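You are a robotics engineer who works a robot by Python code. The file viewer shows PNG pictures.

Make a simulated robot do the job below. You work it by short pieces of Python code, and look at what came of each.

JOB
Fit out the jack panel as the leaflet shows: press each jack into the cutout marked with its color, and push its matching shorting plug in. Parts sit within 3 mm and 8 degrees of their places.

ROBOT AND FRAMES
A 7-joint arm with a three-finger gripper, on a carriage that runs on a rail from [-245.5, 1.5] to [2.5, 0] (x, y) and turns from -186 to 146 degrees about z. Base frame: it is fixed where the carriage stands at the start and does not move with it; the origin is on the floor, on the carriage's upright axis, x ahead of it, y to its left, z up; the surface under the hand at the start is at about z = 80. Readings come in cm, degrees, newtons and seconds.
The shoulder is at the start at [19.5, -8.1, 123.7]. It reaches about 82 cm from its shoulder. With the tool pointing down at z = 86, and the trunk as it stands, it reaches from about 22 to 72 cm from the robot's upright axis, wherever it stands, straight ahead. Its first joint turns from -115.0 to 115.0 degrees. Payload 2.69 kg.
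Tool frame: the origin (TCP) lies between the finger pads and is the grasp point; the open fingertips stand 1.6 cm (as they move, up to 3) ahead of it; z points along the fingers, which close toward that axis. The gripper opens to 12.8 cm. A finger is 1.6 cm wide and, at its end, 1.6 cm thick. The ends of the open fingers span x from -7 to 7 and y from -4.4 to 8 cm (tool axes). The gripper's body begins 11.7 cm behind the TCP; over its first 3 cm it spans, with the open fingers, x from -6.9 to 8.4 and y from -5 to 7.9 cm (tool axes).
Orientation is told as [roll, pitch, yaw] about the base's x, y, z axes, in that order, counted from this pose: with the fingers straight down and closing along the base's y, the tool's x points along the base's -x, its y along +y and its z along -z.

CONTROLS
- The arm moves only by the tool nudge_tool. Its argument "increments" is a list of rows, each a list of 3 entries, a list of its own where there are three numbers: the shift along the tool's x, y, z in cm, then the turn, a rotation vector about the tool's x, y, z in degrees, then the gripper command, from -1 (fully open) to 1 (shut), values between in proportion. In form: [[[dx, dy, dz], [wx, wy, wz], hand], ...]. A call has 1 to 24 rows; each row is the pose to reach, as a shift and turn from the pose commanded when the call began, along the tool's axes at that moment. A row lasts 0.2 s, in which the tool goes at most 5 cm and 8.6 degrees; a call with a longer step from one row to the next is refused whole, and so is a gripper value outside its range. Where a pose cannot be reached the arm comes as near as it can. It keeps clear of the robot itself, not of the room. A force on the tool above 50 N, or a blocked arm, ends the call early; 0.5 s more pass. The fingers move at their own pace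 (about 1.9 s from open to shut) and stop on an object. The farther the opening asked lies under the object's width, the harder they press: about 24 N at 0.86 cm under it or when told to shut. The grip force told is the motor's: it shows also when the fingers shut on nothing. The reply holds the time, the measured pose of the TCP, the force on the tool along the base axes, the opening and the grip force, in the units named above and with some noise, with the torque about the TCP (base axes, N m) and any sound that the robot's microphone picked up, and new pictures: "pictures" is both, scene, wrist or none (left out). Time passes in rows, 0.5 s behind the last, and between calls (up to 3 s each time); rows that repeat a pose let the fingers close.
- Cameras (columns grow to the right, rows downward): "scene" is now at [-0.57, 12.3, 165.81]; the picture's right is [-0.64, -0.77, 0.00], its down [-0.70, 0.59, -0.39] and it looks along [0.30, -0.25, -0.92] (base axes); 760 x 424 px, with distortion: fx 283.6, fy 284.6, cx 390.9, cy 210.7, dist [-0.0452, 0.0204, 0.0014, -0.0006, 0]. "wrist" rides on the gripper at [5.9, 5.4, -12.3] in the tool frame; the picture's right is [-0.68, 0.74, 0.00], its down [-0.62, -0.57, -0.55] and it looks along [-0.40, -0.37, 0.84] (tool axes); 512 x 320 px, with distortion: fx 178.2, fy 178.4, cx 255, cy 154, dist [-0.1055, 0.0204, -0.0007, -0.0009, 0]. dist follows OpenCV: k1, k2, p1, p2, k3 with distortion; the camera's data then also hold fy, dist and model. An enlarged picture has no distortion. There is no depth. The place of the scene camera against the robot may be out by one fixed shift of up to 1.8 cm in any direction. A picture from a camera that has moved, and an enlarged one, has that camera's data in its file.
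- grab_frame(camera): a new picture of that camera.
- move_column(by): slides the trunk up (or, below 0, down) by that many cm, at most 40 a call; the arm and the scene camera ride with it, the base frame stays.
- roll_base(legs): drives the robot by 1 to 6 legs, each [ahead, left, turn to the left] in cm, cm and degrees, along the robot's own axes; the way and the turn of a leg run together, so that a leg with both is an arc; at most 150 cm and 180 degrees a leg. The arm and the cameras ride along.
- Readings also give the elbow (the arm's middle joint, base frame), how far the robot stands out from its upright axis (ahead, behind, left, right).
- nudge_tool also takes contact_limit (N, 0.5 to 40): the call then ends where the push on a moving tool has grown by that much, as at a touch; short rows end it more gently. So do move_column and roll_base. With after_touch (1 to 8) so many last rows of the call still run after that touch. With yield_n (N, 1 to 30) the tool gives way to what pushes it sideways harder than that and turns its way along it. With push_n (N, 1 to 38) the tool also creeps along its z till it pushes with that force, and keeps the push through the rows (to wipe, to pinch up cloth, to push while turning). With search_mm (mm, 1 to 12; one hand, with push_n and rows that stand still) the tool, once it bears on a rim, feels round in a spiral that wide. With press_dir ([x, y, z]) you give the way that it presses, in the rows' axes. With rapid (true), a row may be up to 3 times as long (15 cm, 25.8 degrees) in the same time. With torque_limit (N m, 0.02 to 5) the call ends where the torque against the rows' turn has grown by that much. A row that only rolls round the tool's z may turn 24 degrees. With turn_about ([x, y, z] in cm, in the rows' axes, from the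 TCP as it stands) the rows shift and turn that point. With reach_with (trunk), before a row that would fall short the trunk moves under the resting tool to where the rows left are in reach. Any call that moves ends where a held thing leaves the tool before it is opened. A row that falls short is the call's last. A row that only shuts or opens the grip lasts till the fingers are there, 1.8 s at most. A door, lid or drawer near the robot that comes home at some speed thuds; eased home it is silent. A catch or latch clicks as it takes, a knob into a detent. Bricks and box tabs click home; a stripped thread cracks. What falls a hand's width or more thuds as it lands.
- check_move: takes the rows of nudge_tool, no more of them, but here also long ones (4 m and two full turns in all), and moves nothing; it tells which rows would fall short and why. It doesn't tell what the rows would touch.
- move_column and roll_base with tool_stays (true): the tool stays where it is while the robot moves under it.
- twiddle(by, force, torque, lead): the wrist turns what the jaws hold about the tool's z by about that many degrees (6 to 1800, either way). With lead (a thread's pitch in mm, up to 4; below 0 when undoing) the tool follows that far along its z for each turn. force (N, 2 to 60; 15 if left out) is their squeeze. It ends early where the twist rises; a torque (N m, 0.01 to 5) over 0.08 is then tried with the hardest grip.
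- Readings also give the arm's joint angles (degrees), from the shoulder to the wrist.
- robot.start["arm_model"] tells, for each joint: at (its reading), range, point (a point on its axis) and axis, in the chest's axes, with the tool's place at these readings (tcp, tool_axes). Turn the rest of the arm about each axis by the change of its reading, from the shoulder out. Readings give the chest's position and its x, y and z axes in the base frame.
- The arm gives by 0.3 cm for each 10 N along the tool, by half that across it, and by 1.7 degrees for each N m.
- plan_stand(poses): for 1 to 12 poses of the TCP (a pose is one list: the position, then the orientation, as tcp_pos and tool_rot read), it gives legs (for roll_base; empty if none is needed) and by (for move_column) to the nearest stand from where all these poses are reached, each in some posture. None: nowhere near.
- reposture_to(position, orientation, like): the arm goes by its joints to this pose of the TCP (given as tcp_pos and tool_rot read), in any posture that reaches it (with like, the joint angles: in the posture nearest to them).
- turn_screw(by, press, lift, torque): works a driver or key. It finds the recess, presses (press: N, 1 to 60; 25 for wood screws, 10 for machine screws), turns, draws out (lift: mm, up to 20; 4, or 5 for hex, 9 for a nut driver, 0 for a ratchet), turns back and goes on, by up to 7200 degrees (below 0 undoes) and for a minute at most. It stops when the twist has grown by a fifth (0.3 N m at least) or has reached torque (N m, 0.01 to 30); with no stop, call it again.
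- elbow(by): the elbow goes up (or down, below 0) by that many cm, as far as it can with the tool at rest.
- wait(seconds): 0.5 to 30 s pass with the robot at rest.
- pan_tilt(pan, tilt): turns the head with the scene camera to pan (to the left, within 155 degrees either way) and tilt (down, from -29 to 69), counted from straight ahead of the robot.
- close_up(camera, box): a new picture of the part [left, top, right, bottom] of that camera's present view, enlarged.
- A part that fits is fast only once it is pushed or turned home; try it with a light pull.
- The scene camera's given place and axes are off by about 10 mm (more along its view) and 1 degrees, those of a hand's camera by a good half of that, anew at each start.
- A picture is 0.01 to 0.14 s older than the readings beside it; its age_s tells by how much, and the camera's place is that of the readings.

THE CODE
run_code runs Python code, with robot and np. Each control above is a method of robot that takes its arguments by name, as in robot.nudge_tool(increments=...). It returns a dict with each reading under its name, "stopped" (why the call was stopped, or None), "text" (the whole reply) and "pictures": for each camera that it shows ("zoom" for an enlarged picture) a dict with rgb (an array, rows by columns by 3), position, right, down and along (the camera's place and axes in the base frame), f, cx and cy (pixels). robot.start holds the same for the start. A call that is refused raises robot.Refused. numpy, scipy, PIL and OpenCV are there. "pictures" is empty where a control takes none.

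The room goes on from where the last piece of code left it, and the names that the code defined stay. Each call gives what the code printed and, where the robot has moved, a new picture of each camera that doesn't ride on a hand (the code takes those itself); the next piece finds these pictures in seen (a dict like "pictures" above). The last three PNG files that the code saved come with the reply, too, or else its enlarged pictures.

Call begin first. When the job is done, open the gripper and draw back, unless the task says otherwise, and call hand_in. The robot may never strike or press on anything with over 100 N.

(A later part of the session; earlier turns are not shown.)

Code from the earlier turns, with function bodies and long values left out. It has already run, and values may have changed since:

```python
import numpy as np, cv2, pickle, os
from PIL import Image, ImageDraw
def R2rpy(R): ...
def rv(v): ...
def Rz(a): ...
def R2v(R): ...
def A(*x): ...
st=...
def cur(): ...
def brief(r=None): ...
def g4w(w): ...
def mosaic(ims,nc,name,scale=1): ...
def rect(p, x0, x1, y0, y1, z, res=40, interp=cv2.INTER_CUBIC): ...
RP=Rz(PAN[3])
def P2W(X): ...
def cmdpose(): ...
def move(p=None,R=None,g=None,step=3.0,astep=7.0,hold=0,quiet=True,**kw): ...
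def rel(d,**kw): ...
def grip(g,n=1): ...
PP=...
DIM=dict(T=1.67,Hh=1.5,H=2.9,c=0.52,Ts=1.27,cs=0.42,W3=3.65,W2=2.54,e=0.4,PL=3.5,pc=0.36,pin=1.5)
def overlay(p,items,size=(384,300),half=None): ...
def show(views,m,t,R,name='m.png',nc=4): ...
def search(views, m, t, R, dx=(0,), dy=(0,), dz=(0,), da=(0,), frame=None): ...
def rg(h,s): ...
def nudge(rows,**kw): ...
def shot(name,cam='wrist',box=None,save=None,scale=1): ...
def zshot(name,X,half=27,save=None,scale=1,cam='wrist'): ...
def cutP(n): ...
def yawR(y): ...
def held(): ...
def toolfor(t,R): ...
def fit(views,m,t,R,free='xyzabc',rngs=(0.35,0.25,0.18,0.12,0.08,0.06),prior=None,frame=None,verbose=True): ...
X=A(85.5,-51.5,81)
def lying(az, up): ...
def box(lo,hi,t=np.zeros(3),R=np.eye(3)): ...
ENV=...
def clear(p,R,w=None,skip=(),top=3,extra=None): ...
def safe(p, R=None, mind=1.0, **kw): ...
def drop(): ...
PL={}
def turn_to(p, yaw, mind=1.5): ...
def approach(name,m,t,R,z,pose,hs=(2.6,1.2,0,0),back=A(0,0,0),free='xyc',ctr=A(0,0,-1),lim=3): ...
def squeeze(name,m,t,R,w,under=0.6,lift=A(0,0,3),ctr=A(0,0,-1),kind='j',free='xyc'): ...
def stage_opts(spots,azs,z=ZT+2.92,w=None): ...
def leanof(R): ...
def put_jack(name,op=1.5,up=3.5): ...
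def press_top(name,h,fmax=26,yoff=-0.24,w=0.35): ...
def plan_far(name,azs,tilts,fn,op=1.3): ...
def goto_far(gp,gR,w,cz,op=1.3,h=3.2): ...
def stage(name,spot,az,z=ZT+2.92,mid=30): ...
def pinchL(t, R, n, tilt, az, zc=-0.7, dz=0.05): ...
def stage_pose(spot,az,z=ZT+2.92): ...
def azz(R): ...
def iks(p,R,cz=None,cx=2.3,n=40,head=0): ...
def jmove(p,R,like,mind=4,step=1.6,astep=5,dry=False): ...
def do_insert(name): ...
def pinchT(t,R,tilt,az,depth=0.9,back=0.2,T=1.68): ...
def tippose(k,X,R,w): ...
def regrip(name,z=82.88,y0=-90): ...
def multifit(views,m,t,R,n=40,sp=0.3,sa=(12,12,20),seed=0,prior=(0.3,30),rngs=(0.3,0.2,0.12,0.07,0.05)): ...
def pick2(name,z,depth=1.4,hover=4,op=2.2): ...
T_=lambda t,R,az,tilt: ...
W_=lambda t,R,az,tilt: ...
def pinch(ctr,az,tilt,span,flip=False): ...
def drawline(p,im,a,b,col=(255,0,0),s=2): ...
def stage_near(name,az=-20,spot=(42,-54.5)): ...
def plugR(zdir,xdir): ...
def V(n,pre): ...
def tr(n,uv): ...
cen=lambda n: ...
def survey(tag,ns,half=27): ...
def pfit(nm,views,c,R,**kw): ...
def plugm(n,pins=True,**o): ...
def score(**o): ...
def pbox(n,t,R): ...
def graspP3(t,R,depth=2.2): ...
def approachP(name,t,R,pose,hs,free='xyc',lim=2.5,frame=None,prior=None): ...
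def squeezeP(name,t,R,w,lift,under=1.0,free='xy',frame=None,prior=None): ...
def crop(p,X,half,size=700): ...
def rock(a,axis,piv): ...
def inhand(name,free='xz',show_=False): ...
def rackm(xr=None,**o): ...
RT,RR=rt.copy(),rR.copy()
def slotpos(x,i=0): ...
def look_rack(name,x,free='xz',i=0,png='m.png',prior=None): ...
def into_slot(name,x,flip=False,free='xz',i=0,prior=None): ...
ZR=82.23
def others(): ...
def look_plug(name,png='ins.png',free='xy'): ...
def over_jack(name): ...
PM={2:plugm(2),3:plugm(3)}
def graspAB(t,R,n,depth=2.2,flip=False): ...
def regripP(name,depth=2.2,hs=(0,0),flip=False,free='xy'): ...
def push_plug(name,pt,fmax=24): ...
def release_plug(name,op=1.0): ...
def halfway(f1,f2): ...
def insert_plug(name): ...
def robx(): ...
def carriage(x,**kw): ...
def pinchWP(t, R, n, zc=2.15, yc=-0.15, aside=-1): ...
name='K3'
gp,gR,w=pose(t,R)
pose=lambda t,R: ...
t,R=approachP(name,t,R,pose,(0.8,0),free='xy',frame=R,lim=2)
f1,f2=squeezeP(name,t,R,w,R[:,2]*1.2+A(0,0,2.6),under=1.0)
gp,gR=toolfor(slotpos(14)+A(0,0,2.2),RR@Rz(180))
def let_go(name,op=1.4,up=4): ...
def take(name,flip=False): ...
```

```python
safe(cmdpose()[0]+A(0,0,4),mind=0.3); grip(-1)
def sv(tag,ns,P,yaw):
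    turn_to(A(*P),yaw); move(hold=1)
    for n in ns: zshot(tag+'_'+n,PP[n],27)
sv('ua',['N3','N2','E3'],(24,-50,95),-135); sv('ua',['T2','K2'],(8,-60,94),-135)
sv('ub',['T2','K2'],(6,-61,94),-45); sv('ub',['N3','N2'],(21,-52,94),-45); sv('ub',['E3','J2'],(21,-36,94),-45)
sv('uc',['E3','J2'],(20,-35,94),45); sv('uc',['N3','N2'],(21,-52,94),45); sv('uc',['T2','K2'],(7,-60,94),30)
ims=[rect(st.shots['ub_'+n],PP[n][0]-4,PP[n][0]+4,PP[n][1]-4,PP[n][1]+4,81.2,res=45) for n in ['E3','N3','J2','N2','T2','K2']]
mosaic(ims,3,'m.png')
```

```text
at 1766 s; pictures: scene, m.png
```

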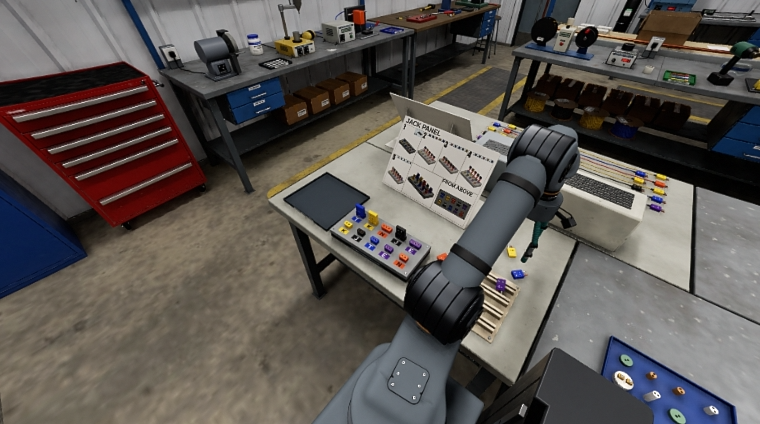

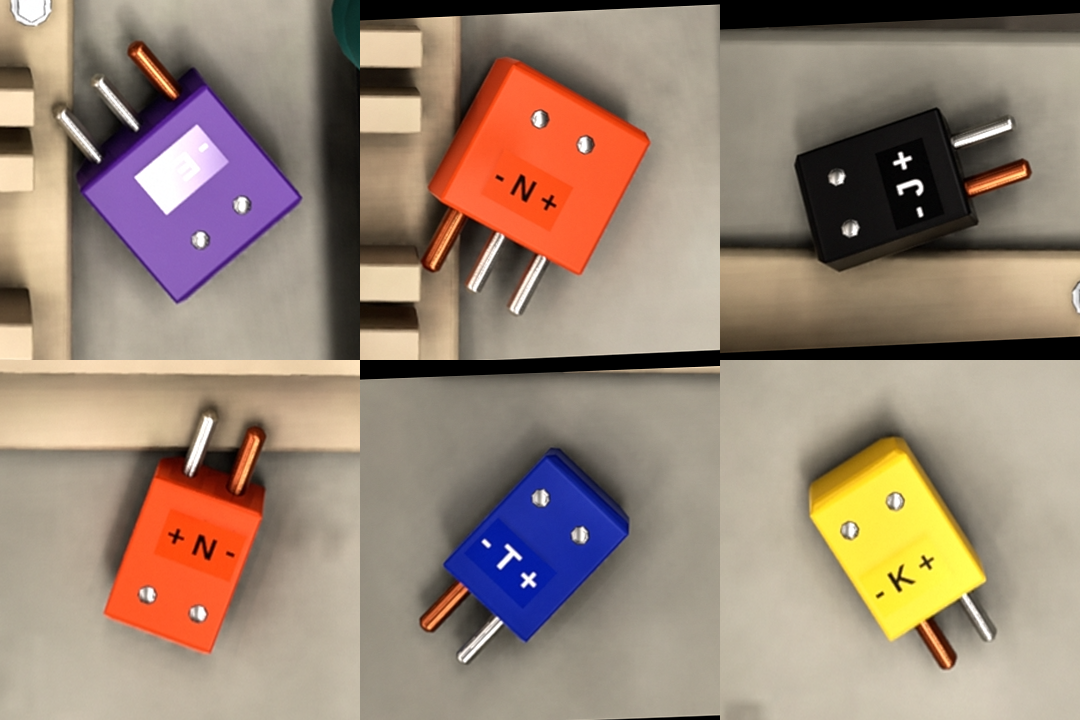

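```python
init=dict(E3=(24.78,-36.43,-50.6),N3=(24.22,-49.6,59),J2=(19.2,-30.5,200),N2=(18.17,-55.3,249),T2=(1.78,-59.6,46),K2=(8.84,-67.05,124)); ims=[]
for n,(x,y,a) in init.items():
    views=[st.shots[k+'_'+n] for k in ('ua','ub','uc','pd','pe') if k+'_'+n in st.shots]; m=PM[int(n[1])]
    t,R=multifit(views,m,A(x,y,80.8),lying(a,-1),n=6,sp=0.1,sa=(7,7,2)); PL[n]=(t,R); print(n,t,'z',R[:,2],'x',R[:,0],'y',R[:,1])
    ims+=[overlay(p,[(m,t,R)],size=(250,220),half=3.4) for p in views[:2]]
mosaic(ims,6,'m.png')
```

```text
0.53 (677, 1275) [ 24.683 -36.467  80.832] [-0.947 -2.258  0.499]
0.51 (655, 1275) [ 24.683 -36.465  80.84 ] [-0.467 -2.014  0.459]
0.51 (642, 1255) [ 24.683 -36.485  80.97 ] [2.636 1.33  0.778]
E3 [ 24.683 -36.467  80.832] z [ 0.641 -0.767  0.038] x [-0.767 -0.642 -0.02 ] y [ 0.039 -0.016 -0.999]
0.55 (584, 1069) [ 24.062 -49.59   81.204] [0.205 9.176 1.712]
0.54 (582, 1069) [ 24.062 -49.59   81.205] [0.193 9.18  1.708]
0.54 (581, 1069) [ 24.062 -49.59   81.205] [0.203 9.174 1.72 ]
N3 [ 24.062 -49.59   81.204] z [ 0.483  0.872 -0.077] x [ 0.861 -0.489 -0.14 ] y [-0.159  0.001 -0.987]
0.56 (463, 823) [ 19.213 -30.706  81.038] [-19.924  -5.449  -0.831]
0.56 (462, 823) [ 19.213 -30.706  81.04 ] [-19.912  -5.451  -0.836]
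0.45 (370, 822) [ 19.199 -30.679  80.831] [-16.585  -4.251  -0.757]
J2 [ 19.213 -30.706  81.038] z [-0.946 -0.324  0.026] x [-0.312  0.883 -0.352] y [ 0.091 -0.341 -0.936]
0.52 (316, 607) [ 18.12  -55.2    81.043] [-0.672 -0.467  1.109]
0.52 (316, 607) [ 18.121 -55.2    81.036] [-0.638 -0.641  1.103]
0.51 (311, 607) [ 18.117 -55.2    81.037] [-0.656 -0.574  1.183]
N2 [ 18.12  -55.2    81.043] z [-0.34  -0.94   0.008] x [-0.94   0.34  -0.012] y [ 0.008 -0.012 -1.   ]
0.61 (373, 612) [  1.796 -59.589  80.847] [-3.632  0.655  0.964]
0.61 (372, 612) [  1.797 -59.59   80.848] [-3.633  0.687  1.022]
0.6 (369, 612) [  1.799 -59.59   80.851] [-3.611  0.687  1.031]
T2 [  1.796 -59.589  80.847] z [ 0.682  0.729 -0.054] x [ 0.731 -0.681  0.035] y [-0.011 -0.063 -0.998]
0.68 (398, 589) [  8.841 -67.021  80.675] [ 0.765  0.567 -1.556]
0.67 (394, 589) [  8.84  -67.018  80.678] [ 0.801  0.609 -1.576]
0.67 (393, 589) [  8.84  -67.02   80.677] [ 0.767  0.588 -1.567]
K2 [  8.841 -67.021  80.675] z [-0.536  0.844  0.017] x [ 0.844  0.536 -0.001] y [-0.01   0.013 -1.   ]
at 1766 s; pictures: m.png
```

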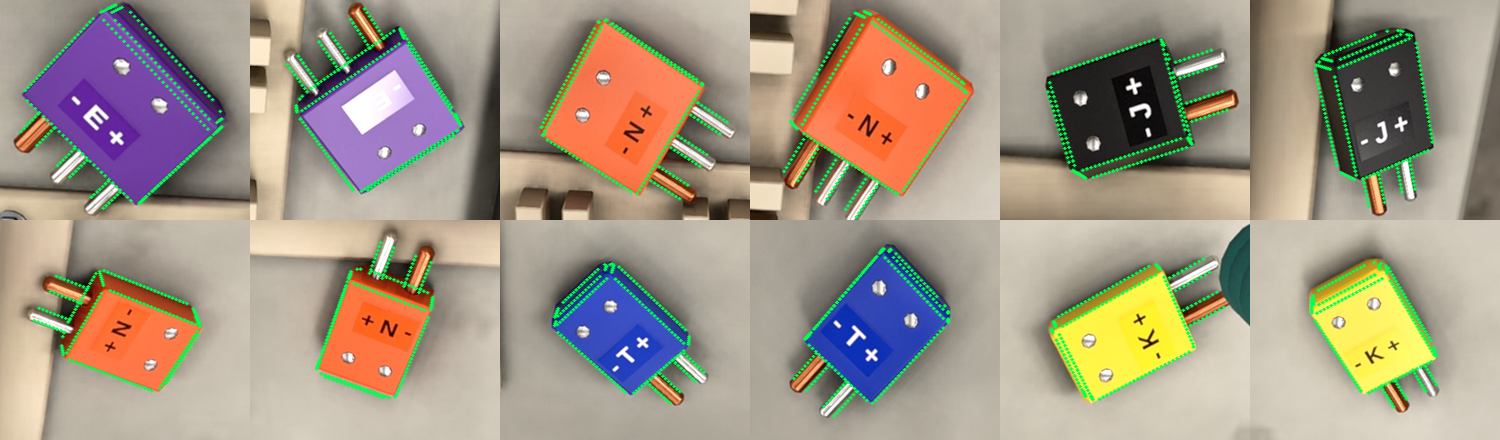

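```python
ENV['rack']=box((0.4,-54.1,79),(23.25,-32.75,80.65)); 
ENV.pop('rails',None)
for i in range(4): ENV['rails%d'%i]=box((-10.5,-5*i-1.1,-2),(10.5,-5*i+1.1,0),RT,RR)
for n in ('T2','K2'):
    views=[st.shots[k+'_'+n] for k in ('ua','ub','uc')]; t,R=PL[n]; PL[n]=fit(views,PM[2],A(t[0],t[1],80.66),lying(azz(R),-1),'xyc',rngs=(0.2,0.12,0.08))
views=[st.shots[k+'_N2'] for k in ('ua','ub','uc')]; t,R=PL['N2']; R=lying(azz(R),-1); R=rv(R[:,0]*-2.5)@R; print(R[:,2]); PL['N2']=fit(views,PM[2],A(t[0],t[1],80.8),R,'xyc',rngs=(0.2,0.12,0.08))
def pinchF(t,R,n,zc,tilt,h):
    # flat plug: tip centres at zc along the plug and at height h; tool leans toward the plug's back end
    c=t+R@A(0,0,zc); return pinch(A(c[0],c[1],h),azz(R),tilt,DIM['W%d'%n])
t,R=PL['E3']
for zc in (2.2,2.5,2.8):
    for tilt in (35,45,55):
        gp,gR,w=pinchF(t,R,3,zc,tilt,81.1); print(zc,tilt,clear(gp,gR,w+0.9,skip=('pE3',),top=4))
```

```text
fit [  1.738 -59.6    80.66 ] rot [-65.359  61.873   0.   ] yaw -43.4 inl (294, 612)
fit [  8.848 -67.038  80.66 ] rot [-75.788 -48.541   0.   ] yaw 32.6 inl (395, 586)
[-0.34  -0.939 -0.044]
fit [ 18.069 -55.243  80.8  ] rot [ 87.358 -30.411   0.   ] yaw 160.8 inl (247, 602)
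2.2 35 [(-0.22, 'rack', 'Ctip'), (0.28, 'table', 'Btip'), (0.34, 'panel', 'Atip'), (0.48, 'rails1', 'Ctip')]
2.2 45 [(-0.23, 'rack', 'Ctip'), (0.24, 'rails0', 'Ck1'), (0.24, 'table', 'Btip'), (0.48, 'rails1', 'Ctip')]
2.2 55 [(-0.24, 'rack', 'Ctip'), (-0.18, 'rails0', 'Cmid'), (0.2, 'table', 'Btip'), (0.48, 'rails1', 'Ctip')]
2.5 35 [(-0.06, 'rack', 'Ctip'), (0.16, 'panel', 'Atip'), (0.28, 'table', 'Btip'), (0.49, 'rails1', 'Ck1')]
2.5 45 [(-0.07, 'rack', 'Ctip'), (0.24, 'table', 'Btip'), (0.35, 'panel', 'Btip'), (0.44, 'rails0', 'Ck1')]
2.5 55 [(-0.1, 'rack', 'Ctip'), (-0.07, 'rails0', 'Cmid'), (0.2, 'table', 'Btip'), (0.34, 'panel', 'Btip')]
2.8 35 [(-0.02, 'panel', 'Atip'), (0.11, 'rack', 'Ctip'), (0.28, 'table', 'Btip'), (0.35, 'rails1', 'Ck1')]
2.8 45 [(0.09, 'rack', 'Ctip'), (0.17, 'panel', 'Btip'), (0.24, 'table', 'Btip'), (0.27, 'rails1', 'Ck1')]
2.8 55 [(0.04, 'rack', 'Ctip'), (0.08, 'rails0', 'Cmid'), (0.16, 'panel', 'Btip'), (0.2, 'table', 'Btip')]
at 1766 s; pictures: none, as the robot has not moved
```

```python
def topface(name,zc=1.7): t,R=PL[name]; return t+R@A(0,-0.635,zc)
def press_on(name,yaw,zc=1.7):
    X=topface(name,zc); drop(); st.lock=False; grip(g4w(0.45)); turn_to(X+A(0,0,9),yaw); safe(X+A(0,0,2.8+1.2),mind=0.5)
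    r=move(X+A(0,0,2.8-0.6),step=0.1,contact_limit=2.5); print('touch',r['stopped'] is not None,r['tcp_pos'],'expected z',round(X[2]+2.8,2))
def drag(d,turn=0,F=3.0,step=0.35):
    p0,Rs=cmdpose(); n=int(max(np.ceil(np.linalg.norm(d)/step),np.ceil(abs(turn)/3),2)); out=None
    rows=[[list(map(float,Rs.T@A(*d,0)*(i+1)/n)),list(map(float,Rs.T@A(0,0,turn)*(i+1)/n)),float(st.grip)] for i in range(n)]
    assert n<=22; r=nudge(rows+[rows[-1]]*2,push_n=F); print('drag',r['tcp_pos'],r.get('mean force'),r['stopped']); return r
def refind(name,t,R,big=1.0,da=20,png='m.png',free='xyc'):
    m=PM[int(name[1])]; p=zshot('h',t+R@A(0,0,1.3),32)
    t,R=search([p],m,t,R,rg(big,0.1),rg(big,0.1),da=rg(da,2.5)); t,R=fit([p],m,t,R,free,rngs=(0.2,0.12,0.08,0.06)); show([p],m,t,R,png); PL[name]=(t,R); return t,R
safe(cmdpose()[0]+A(8,6,2)); press_on('N3',-45)
drag((2.2,-1.2)); p=zshot('h',cur()[0]-A(0,0,3),40,save='z1.png')
```

```text
touch True [24.93, -48.21, 84.67] expected z 84.5
drag [27.1, -49.15, 84.0] [-0.45, 0.15, 0.05] None
at 1781 s; pictures: scene, z1.png
```

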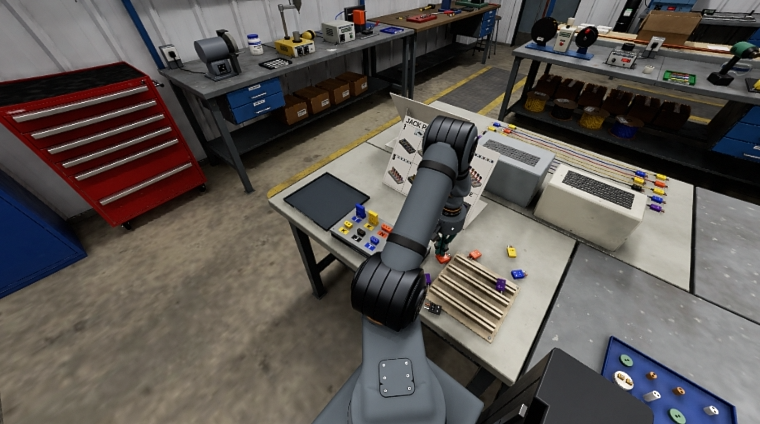

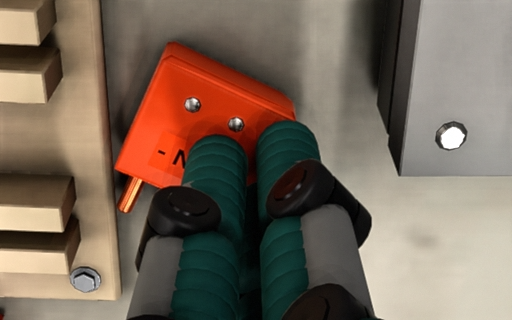

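```python
rel([0,0,2.5],step=0.5); grip(g4w(6)); t,R=PL['N3']; t,R=refind('N3',A(t[0]+1.1,t[1]-0.4,80.66),lying(azz(R),-1),big=1.2)
press_on('N3',-45); rel([0,0,-0.15],step=0.1,hold=2); print(st.r.get('mean force'))
drag((1.0,-3.5),F=4); p=zshot('h',cur()[0]-A(0,0,3),40,save='z1.png')
```

```text
fit [ 25.081 -50.233  80.66 ] rot [-81.979  37.142   0.   ] yaw -24.4 inl (118, 235)
touch True [25.72, -48.71, 83.99] expected z 84.1
[-0.9, -0.23, 1.72]
drag [26.79, -52.15, 83.91] [-0.66, 0.93, 3.82] None
at 1796 s; pictures: scene, m.png, z1.png
```

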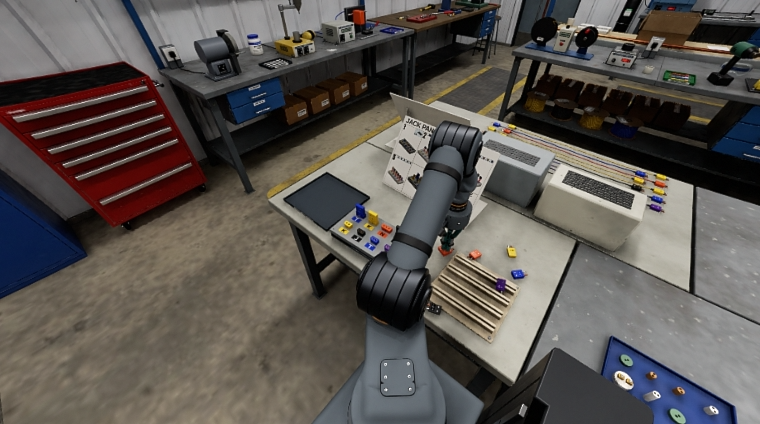

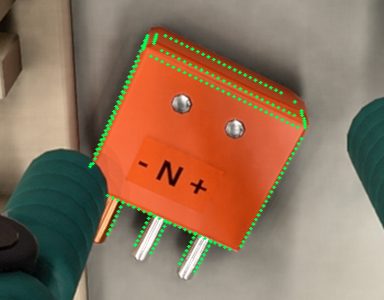

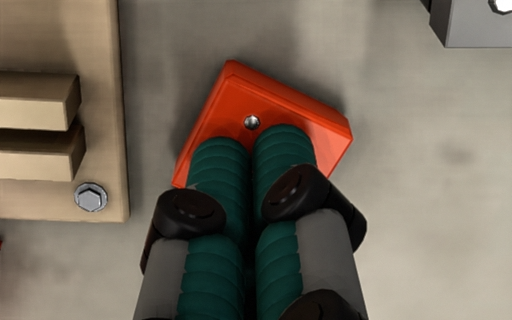

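```python
drag((1.2,-4.3),F=4); c=cur()[0]; rel([0,0,2.6],step=0.5); grip(g4w(6.2)); t,R=PL['N3']
t,R=refind('N3',A(c[0],c[1],80.6)-R[:,2]*1.7,R,big=1.0,da=15)
def pick_flat(name,zc=1.55,op=1.5,h=80.88):
    n=int(name[1]); t,R=PL[name]; pose=lambda t,R: pinchF(t,R,n,zc,0,h); gp,gR,w=pose(t,R); drop(); st.lock=False
    print(clear(gp,gR,w+op,skip=('table',),top=3)); grip(g4w(w+op))
    if cmdpose()[0][2]<gp[2]+6: safe(A(*cmdpose()[0][:2],gp[2]+7),mind=0.3)
    turn_to(gp+A(0,0,7),R2rpy(gR)[2]); safe(gp+A(0,0,3),gR,mind=0.5)
    t,R=approachP(name,t,R,pose,(2.5,1.0,0.4),free='xyc'); os.remove('m.png')
    gp,gR,w=pose(t,R); move(gp+A(0,0,0.4),gR,step=0.2); r=move(gp-A(0,0,0.5),step=0.08,contact_limit=2.5); print('floor',r['stopped'] is not None,round(cmdpose()[0][2]-gp[2],2))
    rel([0,0,0.1],step=0.1,hold=1); p=zshot('h',t+R@A(0,0,1.3),27); t,R=fit([p],PM[n],t,R,'xyc',rngs=(0.2,0.12,0.08,0.05))
    f1,f2=squeezeP(name,t,R,w,A(0,0,3),under=1.0,free='xyc',frame=np.eye(3))
    if st.fitq[0]<0.4*st.fitq[1] or abs(st.r['grip_width']-w)>0.4: raise RuntimeError('grip doubtful')
    return f1,f2
f1,f2=pick_flat('N3')
```

```text
drag [27.95, -56.55, 83.93] [-0.45, 1.33, 3.29] None
fit [ 27.376 -57.773  80.6  ] rot [-82.016  37.059   0.   ] yaw -24.3 inl (160, 256)
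[(0.57, 'pN3', 'Ctip'), (1.2, 'rack', 'Btip'), (1.99, 'panel', 'Ak1')]
fit [ 27.439 -57.799  80.6  ] rot [-82.158  36.742   0.   ] yaw -24.1 inl (203, 240)
fit [ 27.454 -57.79   80.6  ] rot [-81.898  37.319   0.   ] yaw -24.5 inl (196, 239)
fit [ 27.408 -57.669  80.6  ] rot [-81.799  37.536   0.   ] yaw -24.6 inl (176, 236)
floor True -0.16
fit [ 27.419 -57.736  80.6  ] rot [-81.727  37.693   0.   ] yaw -24.8 inl (192, 240)
grip 4.27 expected 4.46 19.3 [0.02, -0.1, 0.11]
fit [ 27.387 -57.65   83.6  ] rot [-82.355  36.299   0.   ] yaw -23.8 inl (135, 177)
fit [ 27.378 -57.64   83.63 ] rot [-83.084  37.088  -0.002] yaw -24.1 inl (148, 177)
free fit: turn [-0.986 -0.703 -0.009] shift [-0.078 -0.03   0.071]
hold [-0.053 -3.056  2.43 ]
at 1823 s; pictures: scene, g.png
```

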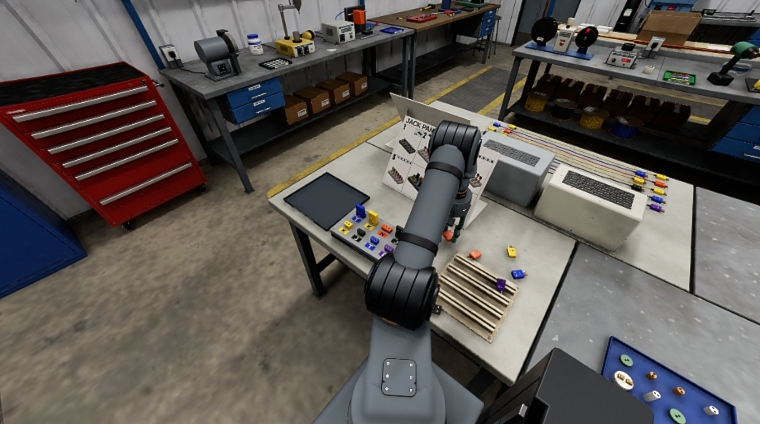

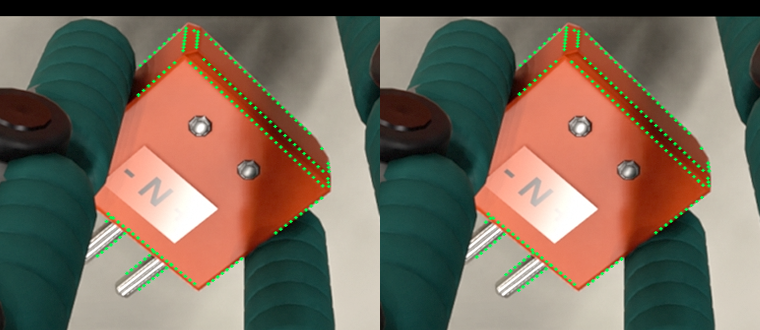

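```python
def to_level(name,x=9,cx=-42):
    safe(A(*cmdpose()[0][:2],92),mind=0.3); turn_to(A(50 if robx()>-5 else 12,-42,101),-20); carriage(cx)
    gp,gR=toolfor(slotpos(x)+A(0,0,2.3),RR@Rz(180)); print(leanof(gR),clear(gp-A(0,0,2.3),gR,st.r['grip_width']+1.2,skip=st.skip,top=3))
    safe(A(x+2,-36,103),yawR(-20))
    jmove(gp+A(0,2,10),gR,[4,0,70,100,-129,109,-130]); safe(gp,gR,mind=0.3); move(hold=1); brief()
    st.lock=True; t,R=held(); m=PM[int(name[1])]; p=zshot('j',t+R@A(0,0,0.8),27); t2,R2=fit([p],m,t,R,'xyzabc',rngs=(0.2,0.12,0.08,0.05),prior=(0.08,4),frame=R)
    print('turn',R2v(R.T@R2),'shift',R.T@(t2-t)); show([p],m,t2,R2,'g.png'); return t2,R2
t2,R2=to_level('N3')
c,R_=look_rack('N3',9,free='xz')
```

```text
carriage [-41.92, 0.07, -0.0] [-41.48, 0.33, 116.79]
(np.float64(-90.46147998841815), np.float64(90.0)) [(0.44, 'rails0', 'Ctip'), (1.4, 'rack', 'Ck1'), (1.85, 'table', 'Cprox')]
jmove to [   5.    0.   74.  113. -130.  110. -118.] 38 rows, clearance (10.29, 'rails0', 'Ctip')
t 1870.6 p [9.06, -33.6, 87.47] rot [90.2, 0.8, 179.5] F [0.1, -0.1, 0.0] T [-0.01, 0.01, 0.01] w 4.27 gf 19.6 q [18.2, -16.4, 94.5, 89.9, -126.7, 109.9, -120.1] STOP: None
   >> mean force: [-0.38, -0.27, -0.3]
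   >> joints allow a turn about the tool's z of: [360.0, -50.0]
fit [  9.062 -35.974  84.442] rot [ 2.167 -1.008  0.019] yaw 179.2 inl (114, 171)
turn [-2.298  1.022 -0.255] shift [-0.045 -0.083 -0.004]
fit [  9.021 -36.056  84.475] rot [-0.12   0.039  0.   ] yaw 179.5 inl (125, 177)
fit [ 11.733 -36.018  82.216] rot [ 0.  0. -0.] yaw -0.3 inl (181, 185)
plug vs slot [ 0.028 -0.052  2.259] rack shift [-0.006  0.069  0.003]
at 1873 s; pictures: scene, g.png, m.png
```

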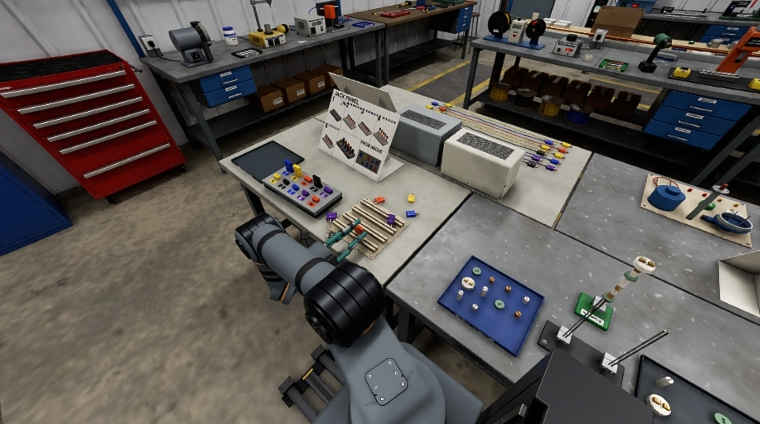

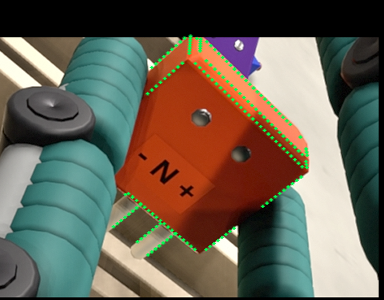

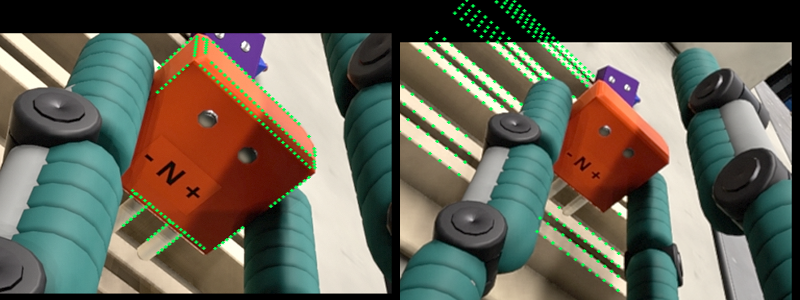

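```python
halfway(held(),(t2,R2))
h=into_slot('N3',9,flip=True,free='xz')
if h<0.5: let_go('N3',op=1.2,up=0)
```

```text
fit [  9.042 -36.015  84.462] rot [ 1.024 -0.483  0.004] yaw 179.4 inl (143, 178)
fit [ 11.732 -36.02   82.216] rot [0. 0. 0.] yaw -0.3 inl (180, 184)
plug vs slot [ 0.049 -0.008  2.246] rack shift [-0.007  0.068  0.003]
fit [  8.993 -36.007  84.063] rot [-0.  0. -0.] yaw 179.7 inl (146, 178)
fit [ 11.738 -36.079  82.231] rot [ 0.  0. -0.] yaw -0.4 inl (85, 189)
plug vs slot [-0.006  0.052  1.832] rack shift [-0.001  0.008  0.018]
dy 0 height 0.60 [-0.2, -1.2, -0.6]
seated at 0.23 [0.3, 0.5, 0.0]
fit [  8.919 -36.314  82.23 ] rot [0. 0. 0.] yaw 179.6 inl (98, 218)
Traceback (most recent call last):
  File "code139", line 4, in <module>
    if h<0.5: let_go('N3',op=1.2,up=0)
              ~~~~~~^^^^^^^^^^^^^^^^^^
  File "code130", line 9, in let_go
    if st.fitq[0]<0.45*st.fitq[1]: raise RuntimeError('poor fit after letting go')
                                   ^^^^^^^^^^^^^^^^^^^^^^^^^^^^^^^^^^^^^^^^^^^^^^^
RuntimeError: poor fit after letting go
at 1888 s; pictures: scene, m.png, put.png
```

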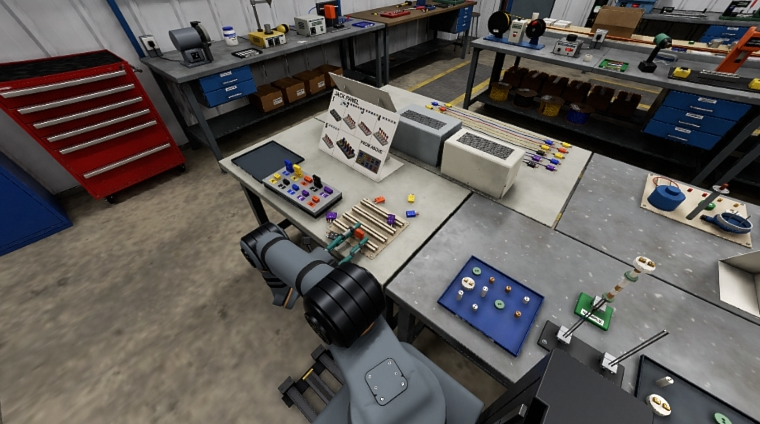

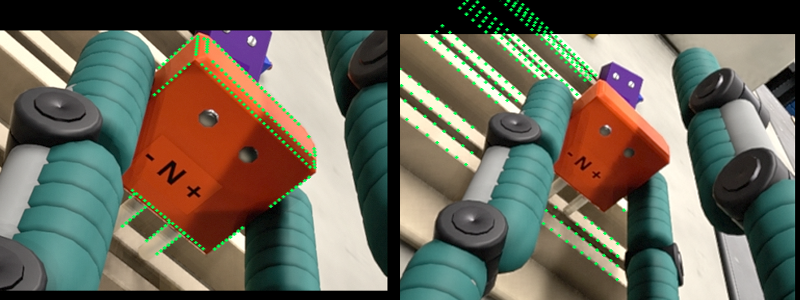

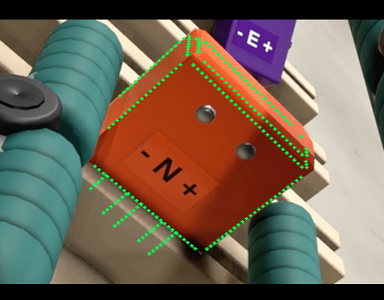

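```python
import inspect
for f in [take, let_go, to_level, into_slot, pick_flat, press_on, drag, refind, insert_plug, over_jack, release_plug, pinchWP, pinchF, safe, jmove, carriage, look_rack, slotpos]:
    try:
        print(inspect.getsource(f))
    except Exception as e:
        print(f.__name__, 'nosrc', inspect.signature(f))
print(cmdpose()); print(PL)
```

```text
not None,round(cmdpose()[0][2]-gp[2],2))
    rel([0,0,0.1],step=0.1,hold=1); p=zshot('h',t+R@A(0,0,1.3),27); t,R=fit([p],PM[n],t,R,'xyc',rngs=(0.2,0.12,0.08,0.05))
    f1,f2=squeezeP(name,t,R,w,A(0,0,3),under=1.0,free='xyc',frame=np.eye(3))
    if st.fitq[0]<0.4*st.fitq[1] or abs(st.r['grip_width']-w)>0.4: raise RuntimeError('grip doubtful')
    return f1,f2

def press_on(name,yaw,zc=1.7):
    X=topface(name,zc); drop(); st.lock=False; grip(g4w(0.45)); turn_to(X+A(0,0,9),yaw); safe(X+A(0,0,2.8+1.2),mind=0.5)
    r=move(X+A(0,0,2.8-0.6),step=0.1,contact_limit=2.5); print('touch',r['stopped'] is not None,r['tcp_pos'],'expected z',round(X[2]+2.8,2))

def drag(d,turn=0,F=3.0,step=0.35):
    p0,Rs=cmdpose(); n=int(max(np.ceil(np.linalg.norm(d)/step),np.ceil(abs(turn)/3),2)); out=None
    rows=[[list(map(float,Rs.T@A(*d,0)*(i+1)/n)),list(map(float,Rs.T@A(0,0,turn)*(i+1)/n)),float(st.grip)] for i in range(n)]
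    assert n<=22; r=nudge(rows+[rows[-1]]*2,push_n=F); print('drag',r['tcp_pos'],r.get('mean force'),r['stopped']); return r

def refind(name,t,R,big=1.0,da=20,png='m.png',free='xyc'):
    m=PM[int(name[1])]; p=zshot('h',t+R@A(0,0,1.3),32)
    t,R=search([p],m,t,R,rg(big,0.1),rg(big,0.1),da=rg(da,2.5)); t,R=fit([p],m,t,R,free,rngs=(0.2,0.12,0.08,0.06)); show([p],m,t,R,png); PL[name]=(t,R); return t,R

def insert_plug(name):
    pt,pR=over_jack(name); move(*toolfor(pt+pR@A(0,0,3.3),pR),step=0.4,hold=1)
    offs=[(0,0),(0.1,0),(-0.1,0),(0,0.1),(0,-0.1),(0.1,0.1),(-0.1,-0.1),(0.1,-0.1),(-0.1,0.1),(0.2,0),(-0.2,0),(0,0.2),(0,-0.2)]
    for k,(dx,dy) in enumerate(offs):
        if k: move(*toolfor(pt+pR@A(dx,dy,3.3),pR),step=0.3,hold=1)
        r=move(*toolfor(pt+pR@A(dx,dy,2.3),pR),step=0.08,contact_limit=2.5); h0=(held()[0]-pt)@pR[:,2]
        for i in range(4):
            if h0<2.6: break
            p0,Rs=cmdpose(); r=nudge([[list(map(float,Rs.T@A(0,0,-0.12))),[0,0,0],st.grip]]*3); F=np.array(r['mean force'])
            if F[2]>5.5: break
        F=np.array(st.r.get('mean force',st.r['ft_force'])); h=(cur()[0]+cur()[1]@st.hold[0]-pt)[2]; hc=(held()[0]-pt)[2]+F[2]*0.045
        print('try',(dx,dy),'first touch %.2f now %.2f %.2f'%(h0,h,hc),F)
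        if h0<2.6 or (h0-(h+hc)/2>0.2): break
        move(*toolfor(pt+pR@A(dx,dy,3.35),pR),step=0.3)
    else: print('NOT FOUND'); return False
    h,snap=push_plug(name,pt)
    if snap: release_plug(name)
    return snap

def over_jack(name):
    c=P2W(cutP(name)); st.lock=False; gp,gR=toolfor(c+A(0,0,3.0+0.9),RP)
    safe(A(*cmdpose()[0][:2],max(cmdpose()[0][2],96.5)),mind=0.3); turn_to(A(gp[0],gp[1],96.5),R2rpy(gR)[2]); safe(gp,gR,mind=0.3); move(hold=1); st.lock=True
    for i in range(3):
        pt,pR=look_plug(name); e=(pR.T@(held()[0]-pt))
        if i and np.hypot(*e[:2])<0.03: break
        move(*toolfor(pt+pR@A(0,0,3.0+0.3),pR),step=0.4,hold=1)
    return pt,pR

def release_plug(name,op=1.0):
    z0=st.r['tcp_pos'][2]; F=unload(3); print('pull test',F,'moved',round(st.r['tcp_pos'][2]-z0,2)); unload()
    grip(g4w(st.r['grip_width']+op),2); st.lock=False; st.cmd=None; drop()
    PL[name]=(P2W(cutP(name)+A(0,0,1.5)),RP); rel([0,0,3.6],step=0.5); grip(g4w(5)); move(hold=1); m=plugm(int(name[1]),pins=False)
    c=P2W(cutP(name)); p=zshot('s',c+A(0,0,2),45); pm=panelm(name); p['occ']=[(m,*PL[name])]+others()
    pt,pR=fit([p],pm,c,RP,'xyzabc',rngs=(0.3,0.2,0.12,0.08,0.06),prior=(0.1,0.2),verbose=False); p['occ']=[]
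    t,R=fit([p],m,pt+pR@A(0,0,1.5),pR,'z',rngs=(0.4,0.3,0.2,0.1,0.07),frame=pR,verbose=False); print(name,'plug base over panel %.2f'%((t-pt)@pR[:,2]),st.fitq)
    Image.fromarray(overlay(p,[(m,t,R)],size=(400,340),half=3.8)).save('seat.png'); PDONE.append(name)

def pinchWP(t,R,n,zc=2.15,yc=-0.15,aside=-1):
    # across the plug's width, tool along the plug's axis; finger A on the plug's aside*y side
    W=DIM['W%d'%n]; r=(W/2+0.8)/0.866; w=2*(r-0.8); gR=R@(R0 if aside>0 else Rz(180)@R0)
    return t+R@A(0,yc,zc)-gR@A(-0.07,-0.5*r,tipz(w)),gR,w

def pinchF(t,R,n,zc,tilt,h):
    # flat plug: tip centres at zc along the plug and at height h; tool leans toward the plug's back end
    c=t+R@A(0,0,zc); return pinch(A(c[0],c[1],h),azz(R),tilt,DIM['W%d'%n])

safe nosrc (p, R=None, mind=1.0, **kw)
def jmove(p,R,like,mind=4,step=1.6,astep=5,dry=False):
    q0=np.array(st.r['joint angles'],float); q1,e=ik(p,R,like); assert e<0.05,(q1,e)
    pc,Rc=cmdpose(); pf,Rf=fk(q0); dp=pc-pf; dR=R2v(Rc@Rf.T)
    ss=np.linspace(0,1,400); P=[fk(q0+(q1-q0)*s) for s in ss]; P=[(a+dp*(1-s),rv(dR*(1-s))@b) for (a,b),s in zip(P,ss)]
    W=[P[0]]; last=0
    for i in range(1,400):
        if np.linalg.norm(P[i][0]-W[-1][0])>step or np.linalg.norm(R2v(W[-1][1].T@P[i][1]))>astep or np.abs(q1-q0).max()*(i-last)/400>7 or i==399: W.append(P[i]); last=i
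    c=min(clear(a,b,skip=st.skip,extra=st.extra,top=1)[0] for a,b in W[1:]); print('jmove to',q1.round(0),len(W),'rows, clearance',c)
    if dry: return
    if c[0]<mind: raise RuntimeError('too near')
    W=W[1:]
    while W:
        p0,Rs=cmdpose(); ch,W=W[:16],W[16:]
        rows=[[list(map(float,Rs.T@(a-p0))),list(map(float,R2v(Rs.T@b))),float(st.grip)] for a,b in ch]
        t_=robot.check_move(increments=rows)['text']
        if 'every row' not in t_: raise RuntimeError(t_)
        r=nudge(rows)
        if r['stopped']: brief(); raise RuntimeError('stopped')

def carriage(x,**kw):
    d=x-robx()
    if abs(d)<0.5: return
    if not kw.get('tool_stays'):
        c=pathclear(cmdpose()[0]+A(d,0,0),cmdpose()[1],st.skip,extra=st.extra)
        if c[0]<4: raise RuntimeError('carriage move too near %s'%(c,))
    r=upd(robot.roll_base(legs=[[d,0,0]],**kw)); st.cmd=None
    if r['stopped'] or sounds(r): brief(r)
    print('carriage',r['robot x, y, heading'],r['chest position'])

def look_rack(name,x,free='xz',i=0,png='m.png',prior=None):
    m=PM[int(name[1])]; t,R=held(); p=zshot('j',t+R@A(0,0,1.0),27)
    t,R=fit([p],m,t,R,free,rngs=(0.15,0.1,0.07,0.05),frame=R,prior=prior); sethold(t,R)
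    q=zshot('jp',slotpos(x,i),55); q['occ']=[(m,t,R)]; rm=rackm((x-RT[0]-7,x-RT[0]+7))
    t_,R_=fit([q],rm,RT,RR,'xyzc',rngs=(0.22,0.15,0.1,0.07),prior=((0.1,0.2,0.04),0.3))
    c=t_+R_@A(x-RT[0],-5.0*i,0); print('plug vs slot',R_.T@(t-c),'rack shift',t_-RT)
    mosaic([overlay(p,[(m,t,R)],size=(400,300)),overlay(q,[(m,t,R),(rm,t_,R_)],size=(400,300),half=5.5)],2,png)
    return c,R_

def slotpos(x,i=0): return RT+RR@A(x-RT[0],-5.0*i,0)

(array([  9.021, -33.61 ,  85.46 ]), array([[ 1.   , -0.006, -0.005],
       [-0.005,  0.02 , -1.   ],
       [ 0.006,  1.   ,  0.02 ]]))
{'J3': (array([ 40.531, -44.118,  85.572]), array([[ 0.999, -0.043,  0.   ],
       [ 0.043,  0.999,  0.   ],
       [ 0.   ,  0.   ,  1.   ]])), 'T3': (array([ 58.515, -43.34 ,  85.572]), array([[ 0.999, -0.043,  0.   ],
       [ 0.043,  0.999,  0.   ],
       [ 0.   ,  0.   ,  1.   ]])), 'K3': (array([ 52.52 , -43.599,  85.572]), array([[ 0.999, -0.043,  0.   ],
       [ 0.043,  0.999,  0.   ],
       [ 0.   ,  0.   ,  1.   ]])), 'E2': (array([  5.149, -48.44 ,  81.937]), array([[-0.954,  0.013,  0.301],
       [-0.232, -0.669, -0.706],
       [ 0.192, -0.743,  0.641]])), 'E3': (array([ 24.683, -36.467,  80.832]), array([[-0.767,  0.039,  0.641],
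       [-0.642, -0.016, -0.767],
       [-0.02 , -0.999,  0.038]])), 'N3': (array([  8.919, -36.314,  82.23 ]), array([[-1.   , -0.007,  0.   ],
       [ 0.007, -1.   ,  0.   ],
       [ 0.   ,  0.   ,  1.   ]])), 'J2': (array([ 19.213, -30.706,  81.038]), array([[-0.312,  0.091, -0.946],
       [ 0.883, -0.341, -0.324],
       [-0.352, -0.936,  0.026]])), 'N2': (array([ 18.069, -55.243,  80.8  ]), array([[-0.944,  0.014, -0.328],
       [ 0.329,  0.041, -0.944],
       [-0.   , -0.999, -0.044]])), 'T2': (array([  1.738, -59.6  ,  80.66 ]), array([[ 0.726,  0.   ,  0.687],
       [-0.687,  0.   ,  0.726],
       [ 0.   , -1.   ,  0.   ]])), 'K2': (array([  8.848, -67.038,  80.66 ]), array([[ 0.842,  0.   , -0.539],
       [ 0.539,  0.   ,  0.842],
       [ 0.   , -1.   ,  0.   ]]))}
at 1888 s; pictures: none, as the robot has not moved
```

```python
PL['N3']=(slotpos(9),RR@Rz(180)); st.lock=False; drop()
print(st.r['grip_width'], st.skip, st.extra)
safe(cmdpose()[0]+A(0,4,0.7),mind=0.2,step=0.4); safe(cmdpose()[0]+A(0,0,10),mind=0.5); brief()
jmove(A(11,-36,103),yawR(-20),[40,0,38,80,-20,70,-36]); brief()
t,R=PL['N3']; p=zshot('h',t+A(0,0,1.3),40); t,R=fit([p],PM[3],t,R,'xy'); show([p],PM[3],t,R,'m.png'); print(t)
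```

```text
5.47 () None
t 1893.2 p [9.12, -29.68, 96.07] rot [91.0, 0.4, 179.9] F [0.2, 0.2, 0.1] T [0.0, 0.01, 0.03] w 5.47 gf 0.0 q [15.3, -19.6, 78.1, 108.4, -121.1, 110.1, -118.7] STOP: None
   >> joints allow a turn about the tool's z of: [360.0, -50.0]
jmove to [ 39.  -2.  38.  75. -22.  79. -40.] 38 rows, clearance (7.17, 'pN3', 'Ctip')
t 1901.9 p [11.11, -35.99, 103.05] rot [0.1, 0.4, -19.9] F [0.2, -0.8, -0.7] T [-0.01, 0.01, -0.02] w 5.47 gf 0.1 q [31.0, 9.1, 39.0, 73.9, -22.7, 79.5, -42.7] STOP: None
   >> joints allow a turn about the tool's z of: [230.0, -130.0]
fit [  9.01  -36.19   82.213] rot [0. 0. 0.] yaw 179.5 inl (137, 231)
[  9.01  -36.19   82.213]
at 1902 s; pictures: scene, m.png
```

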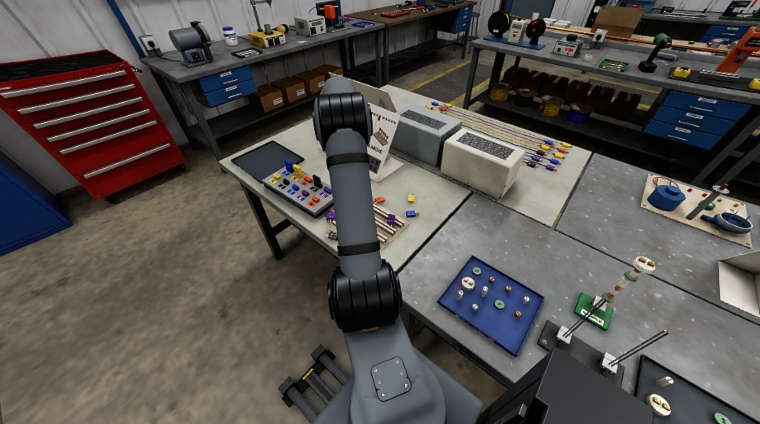

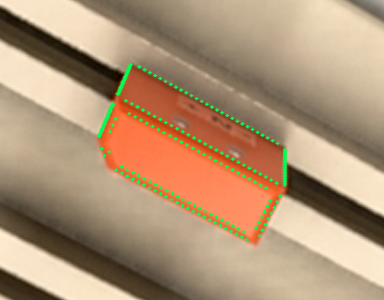

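```python
PL['N3']=(t,R)
for flip in (False,True):
    c=P2W(cutP('N3')+A(0,0,1.5)); gp,gR,w=graspAB(c,RP,3,2.2,flip)
    print(flip,R2rpy(gR),[clear(gp,gR,w+o,skip=('pN3','N3','jN3'),top=2) for o in (0,0.8,1.2)])
    gp,gR,w=graspAB(t,R,3,2.2,flip); print('  rack',R2rpy(gR),clear(gp,gR,w+1.9,skip=('pN3',),top=2))
```

```text
False [ 0.     0.    32.478] [[(0.7, 'pK3', 'Ctip'), (1.54, 'jK3', 'Ctip')], [(0.3, 'pK3', 'Ctip'), (1.3, 'jK3', 'Ctip')], [(0.1, 'pK3', 'Ctip'), (1.22, 'jK3', 'Ctip')]]
  rack [   0.       0.    -150.461] [(1.07, 'rails0', 'Ctip'), (1.61, 'rails1', 'Atip')]
True [   0.       0.    -147.522] [[(0.7, 'pJ3', 'Ctip'), (1.54, 'jJ3', 'Ctip')], [(0.3, 'pJ3', 'Ctip'), (1.3, 'jJ3', 'Ctip')], [(0.1, 'pJ3', 'Ctip'), (1.22, 'jJ3', 'Ctip')]]
  rack [ 0.     0.    29.539] [(1.07, 'rails0', 'Ctip'), (1.62, 'rails1', 'Btip')]
at 1902 s; pictures: none, as the robot has not moved
```

```python
f1,f2=take('N3',flip=False); brief()
```

```text
fit [  8.957 -36.024  82.23 ] rot [0. 0. 0.] yaw 179.5 inl (163, 231)
fit [  8.981 -36.077  82.23 ] rot [0. 0. 0.] yaw 179.5 inl (161, 231)
fit [  8.921 -36.082  82.23 ] rot [0. 0. 0.] yaw 179.5 inl (155, 222)
fit [  8.909 -36.022  82.23 ] rot [0. 0. 0.] yaw 179.5 inl (154, 231)
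grip 1.69 expected 1.71 23.3 [-0.16, 0.22, -0.12]
fit [  8.872 -36.002  84.83 ] rot [-0. -0. -0.] yaw 179.5 inl (121, 174)
fit [  8.884 -35.994  84.839] rot [-0.432 -0.267 -0.001] yaw 178.8 inl (137, 175)
free fit: turn [ 0.428  0.273 -0.77 ] shift [ 0.025 -0.029  0.009]
hold [0.867 0.468 4.059]
t 1917.6 p [7.82, -36.07, 88.81] rot [-0.3, 0.0, -150.5] F [-0.1, 0.8, -0.4] T [-0.02, 0.0, 0.02] w 1.69 gf 23.2 q [10.1, 40.0, 53.1, 83.0, -13.5, 51.4, 86.8] STOP: None
   >> joints allow a turn about the tool's z of: [90.0, -270.0]
at 1918 s; pictures: scene, g.png
```

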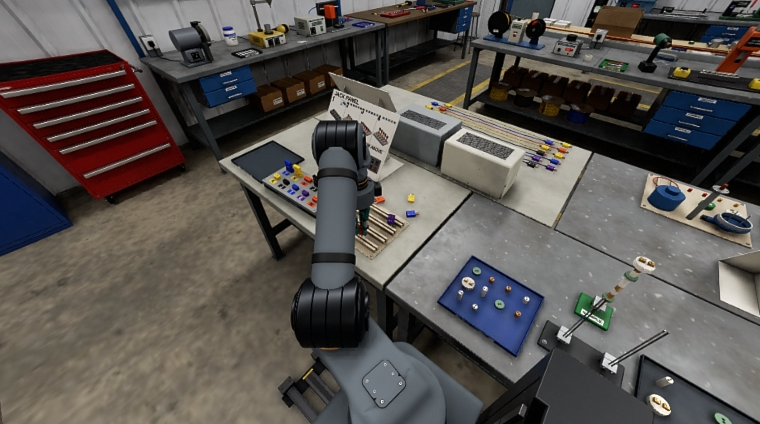

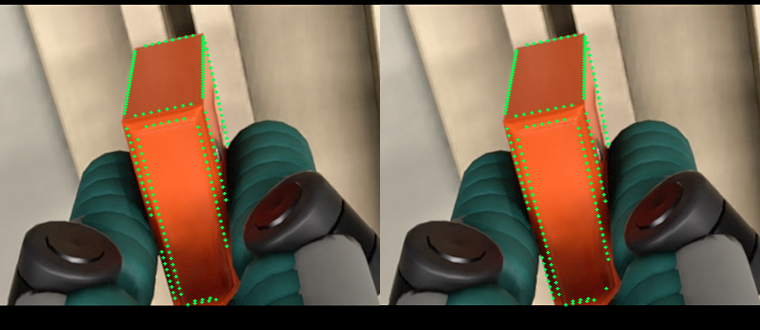

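```python
safe(A(*cmdpose()[0][:2],100),mind=0.3); turn_to(A(11,-38,100),32); carriage(2.5); ok=insert_plug('N3'); print(ok); brief()
```

```text
carriage [2.05, 0.34, 0.1] [2.17, -0.06, 116.64]
plug in panel frame [-0.059 -0.036  3.954] [-0.216  0.182  0.242] jack [ 0.034 -0.002  1.5  ] (116, 166) (239, 327) (71, 81) hold [0.903 0.47  4.054]
plug in panel frame [-0.029  0.032  3.335] [ 0.022 -0.124  0.218] jack [0.044 0.009 1.5  ] (124, 169) (213, 273) (56, 73) hold [0.906 0.477 4.054]
plug in panel frame [ 0.087 -0.013  3.314] [ 0.006 -0.035 -0.266] jack [0.049 0.005 1.5  ] (119, 169) (203, 275) (56, 75) hold [0.906 0.477 4.054]
try (0, 0) first touch 2.69 now 2.31 2.41 [ 3.2  -0.27  4.37]
   SOUND ['heard: snap'] t 1949.3
[(2.1, 2.9), (2.27, 3.2), (1.99, 4.5), (1.94, 6.7), (1.9, 8.5), (1.61, 8.6), (1.5, 8.2), (1.41, 8.8), (1.41, 13.3), (1.41, 15.5)] side [0.63 1.19]
pull test [-0.71  1.33 -3.07] moved 0.0
N3 plug base over panel 1.60 (160, 231)
True
t 1961.0 p [47.68, -43.83, 92.9] rot [-0.1, -0.1, 32.8] F [-0.8, -0.5, 0.1] T [-0.01, -0.01, 0.0] w 5.06 gf 0.0 q [44.8, 4.4, 47.1, 84.1, -15.1, 56.9, -97.2] STOP: None
   >> mean force: [0.1, 0.15, -0.19]
   >> joints allow a turn about the tool's z of: [290.0, -80.0]
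at 1961 s; pictures: scene, ins.png, seat.png
```

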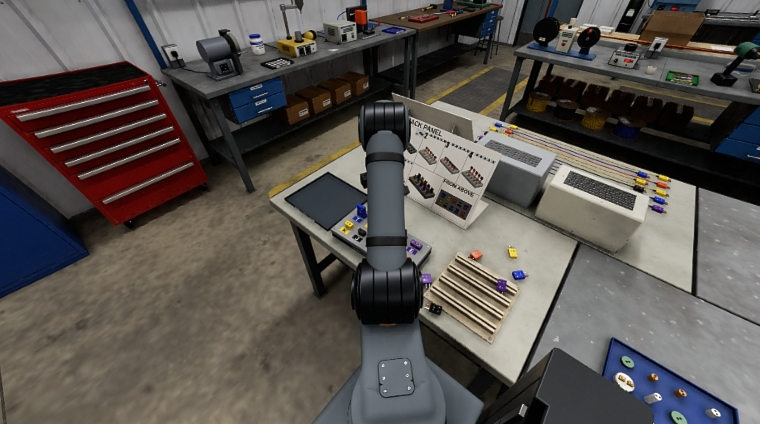

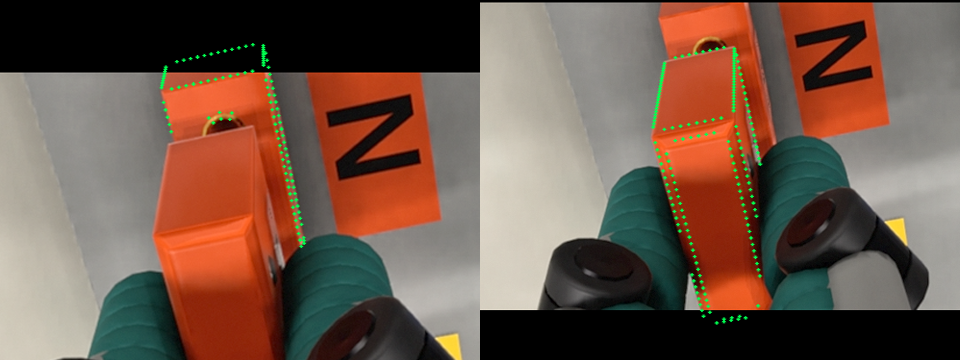

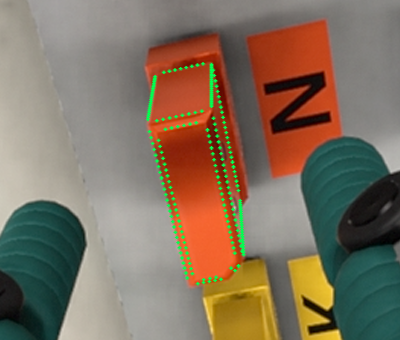

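```python
safe(A(*cmdpose()[0][:2],98),mind=0.3)
t,R=PL['E3']; X=topface('E3'); print(X)
for yaw in range(-150,181,30):
    print(yaw,[clear(X+A(dx,dy,2.8),yawR(yaw),0.45,skip=('pE3','table'),top=1)[0] for dx,dy in ((0,0),(0.7,-5),(1,-10),(2,-18))])
turn_to(A(26,-38,97),32); grip(g4w(6)); move(hold=1)
t,R=refind('E3',t,R,big=0.6,da=10,free='xyc')
p=shot(); Image.fromarray(p['rgb']).resize((1024,640)).save('w.png')
```

```text
Traceback (most recent call last):
  File "code147", line 1, in <module>
    safe(A(*cmdpose()[0][:2],98),mind=0.3)
    ~~~~^^^^^^^^^^^^^^^^^^^^^^^^^^^^^^^^^^
TypeError: 'bool' object is not callable
at 1961 s; pictures: none, as the robot has not moved
```

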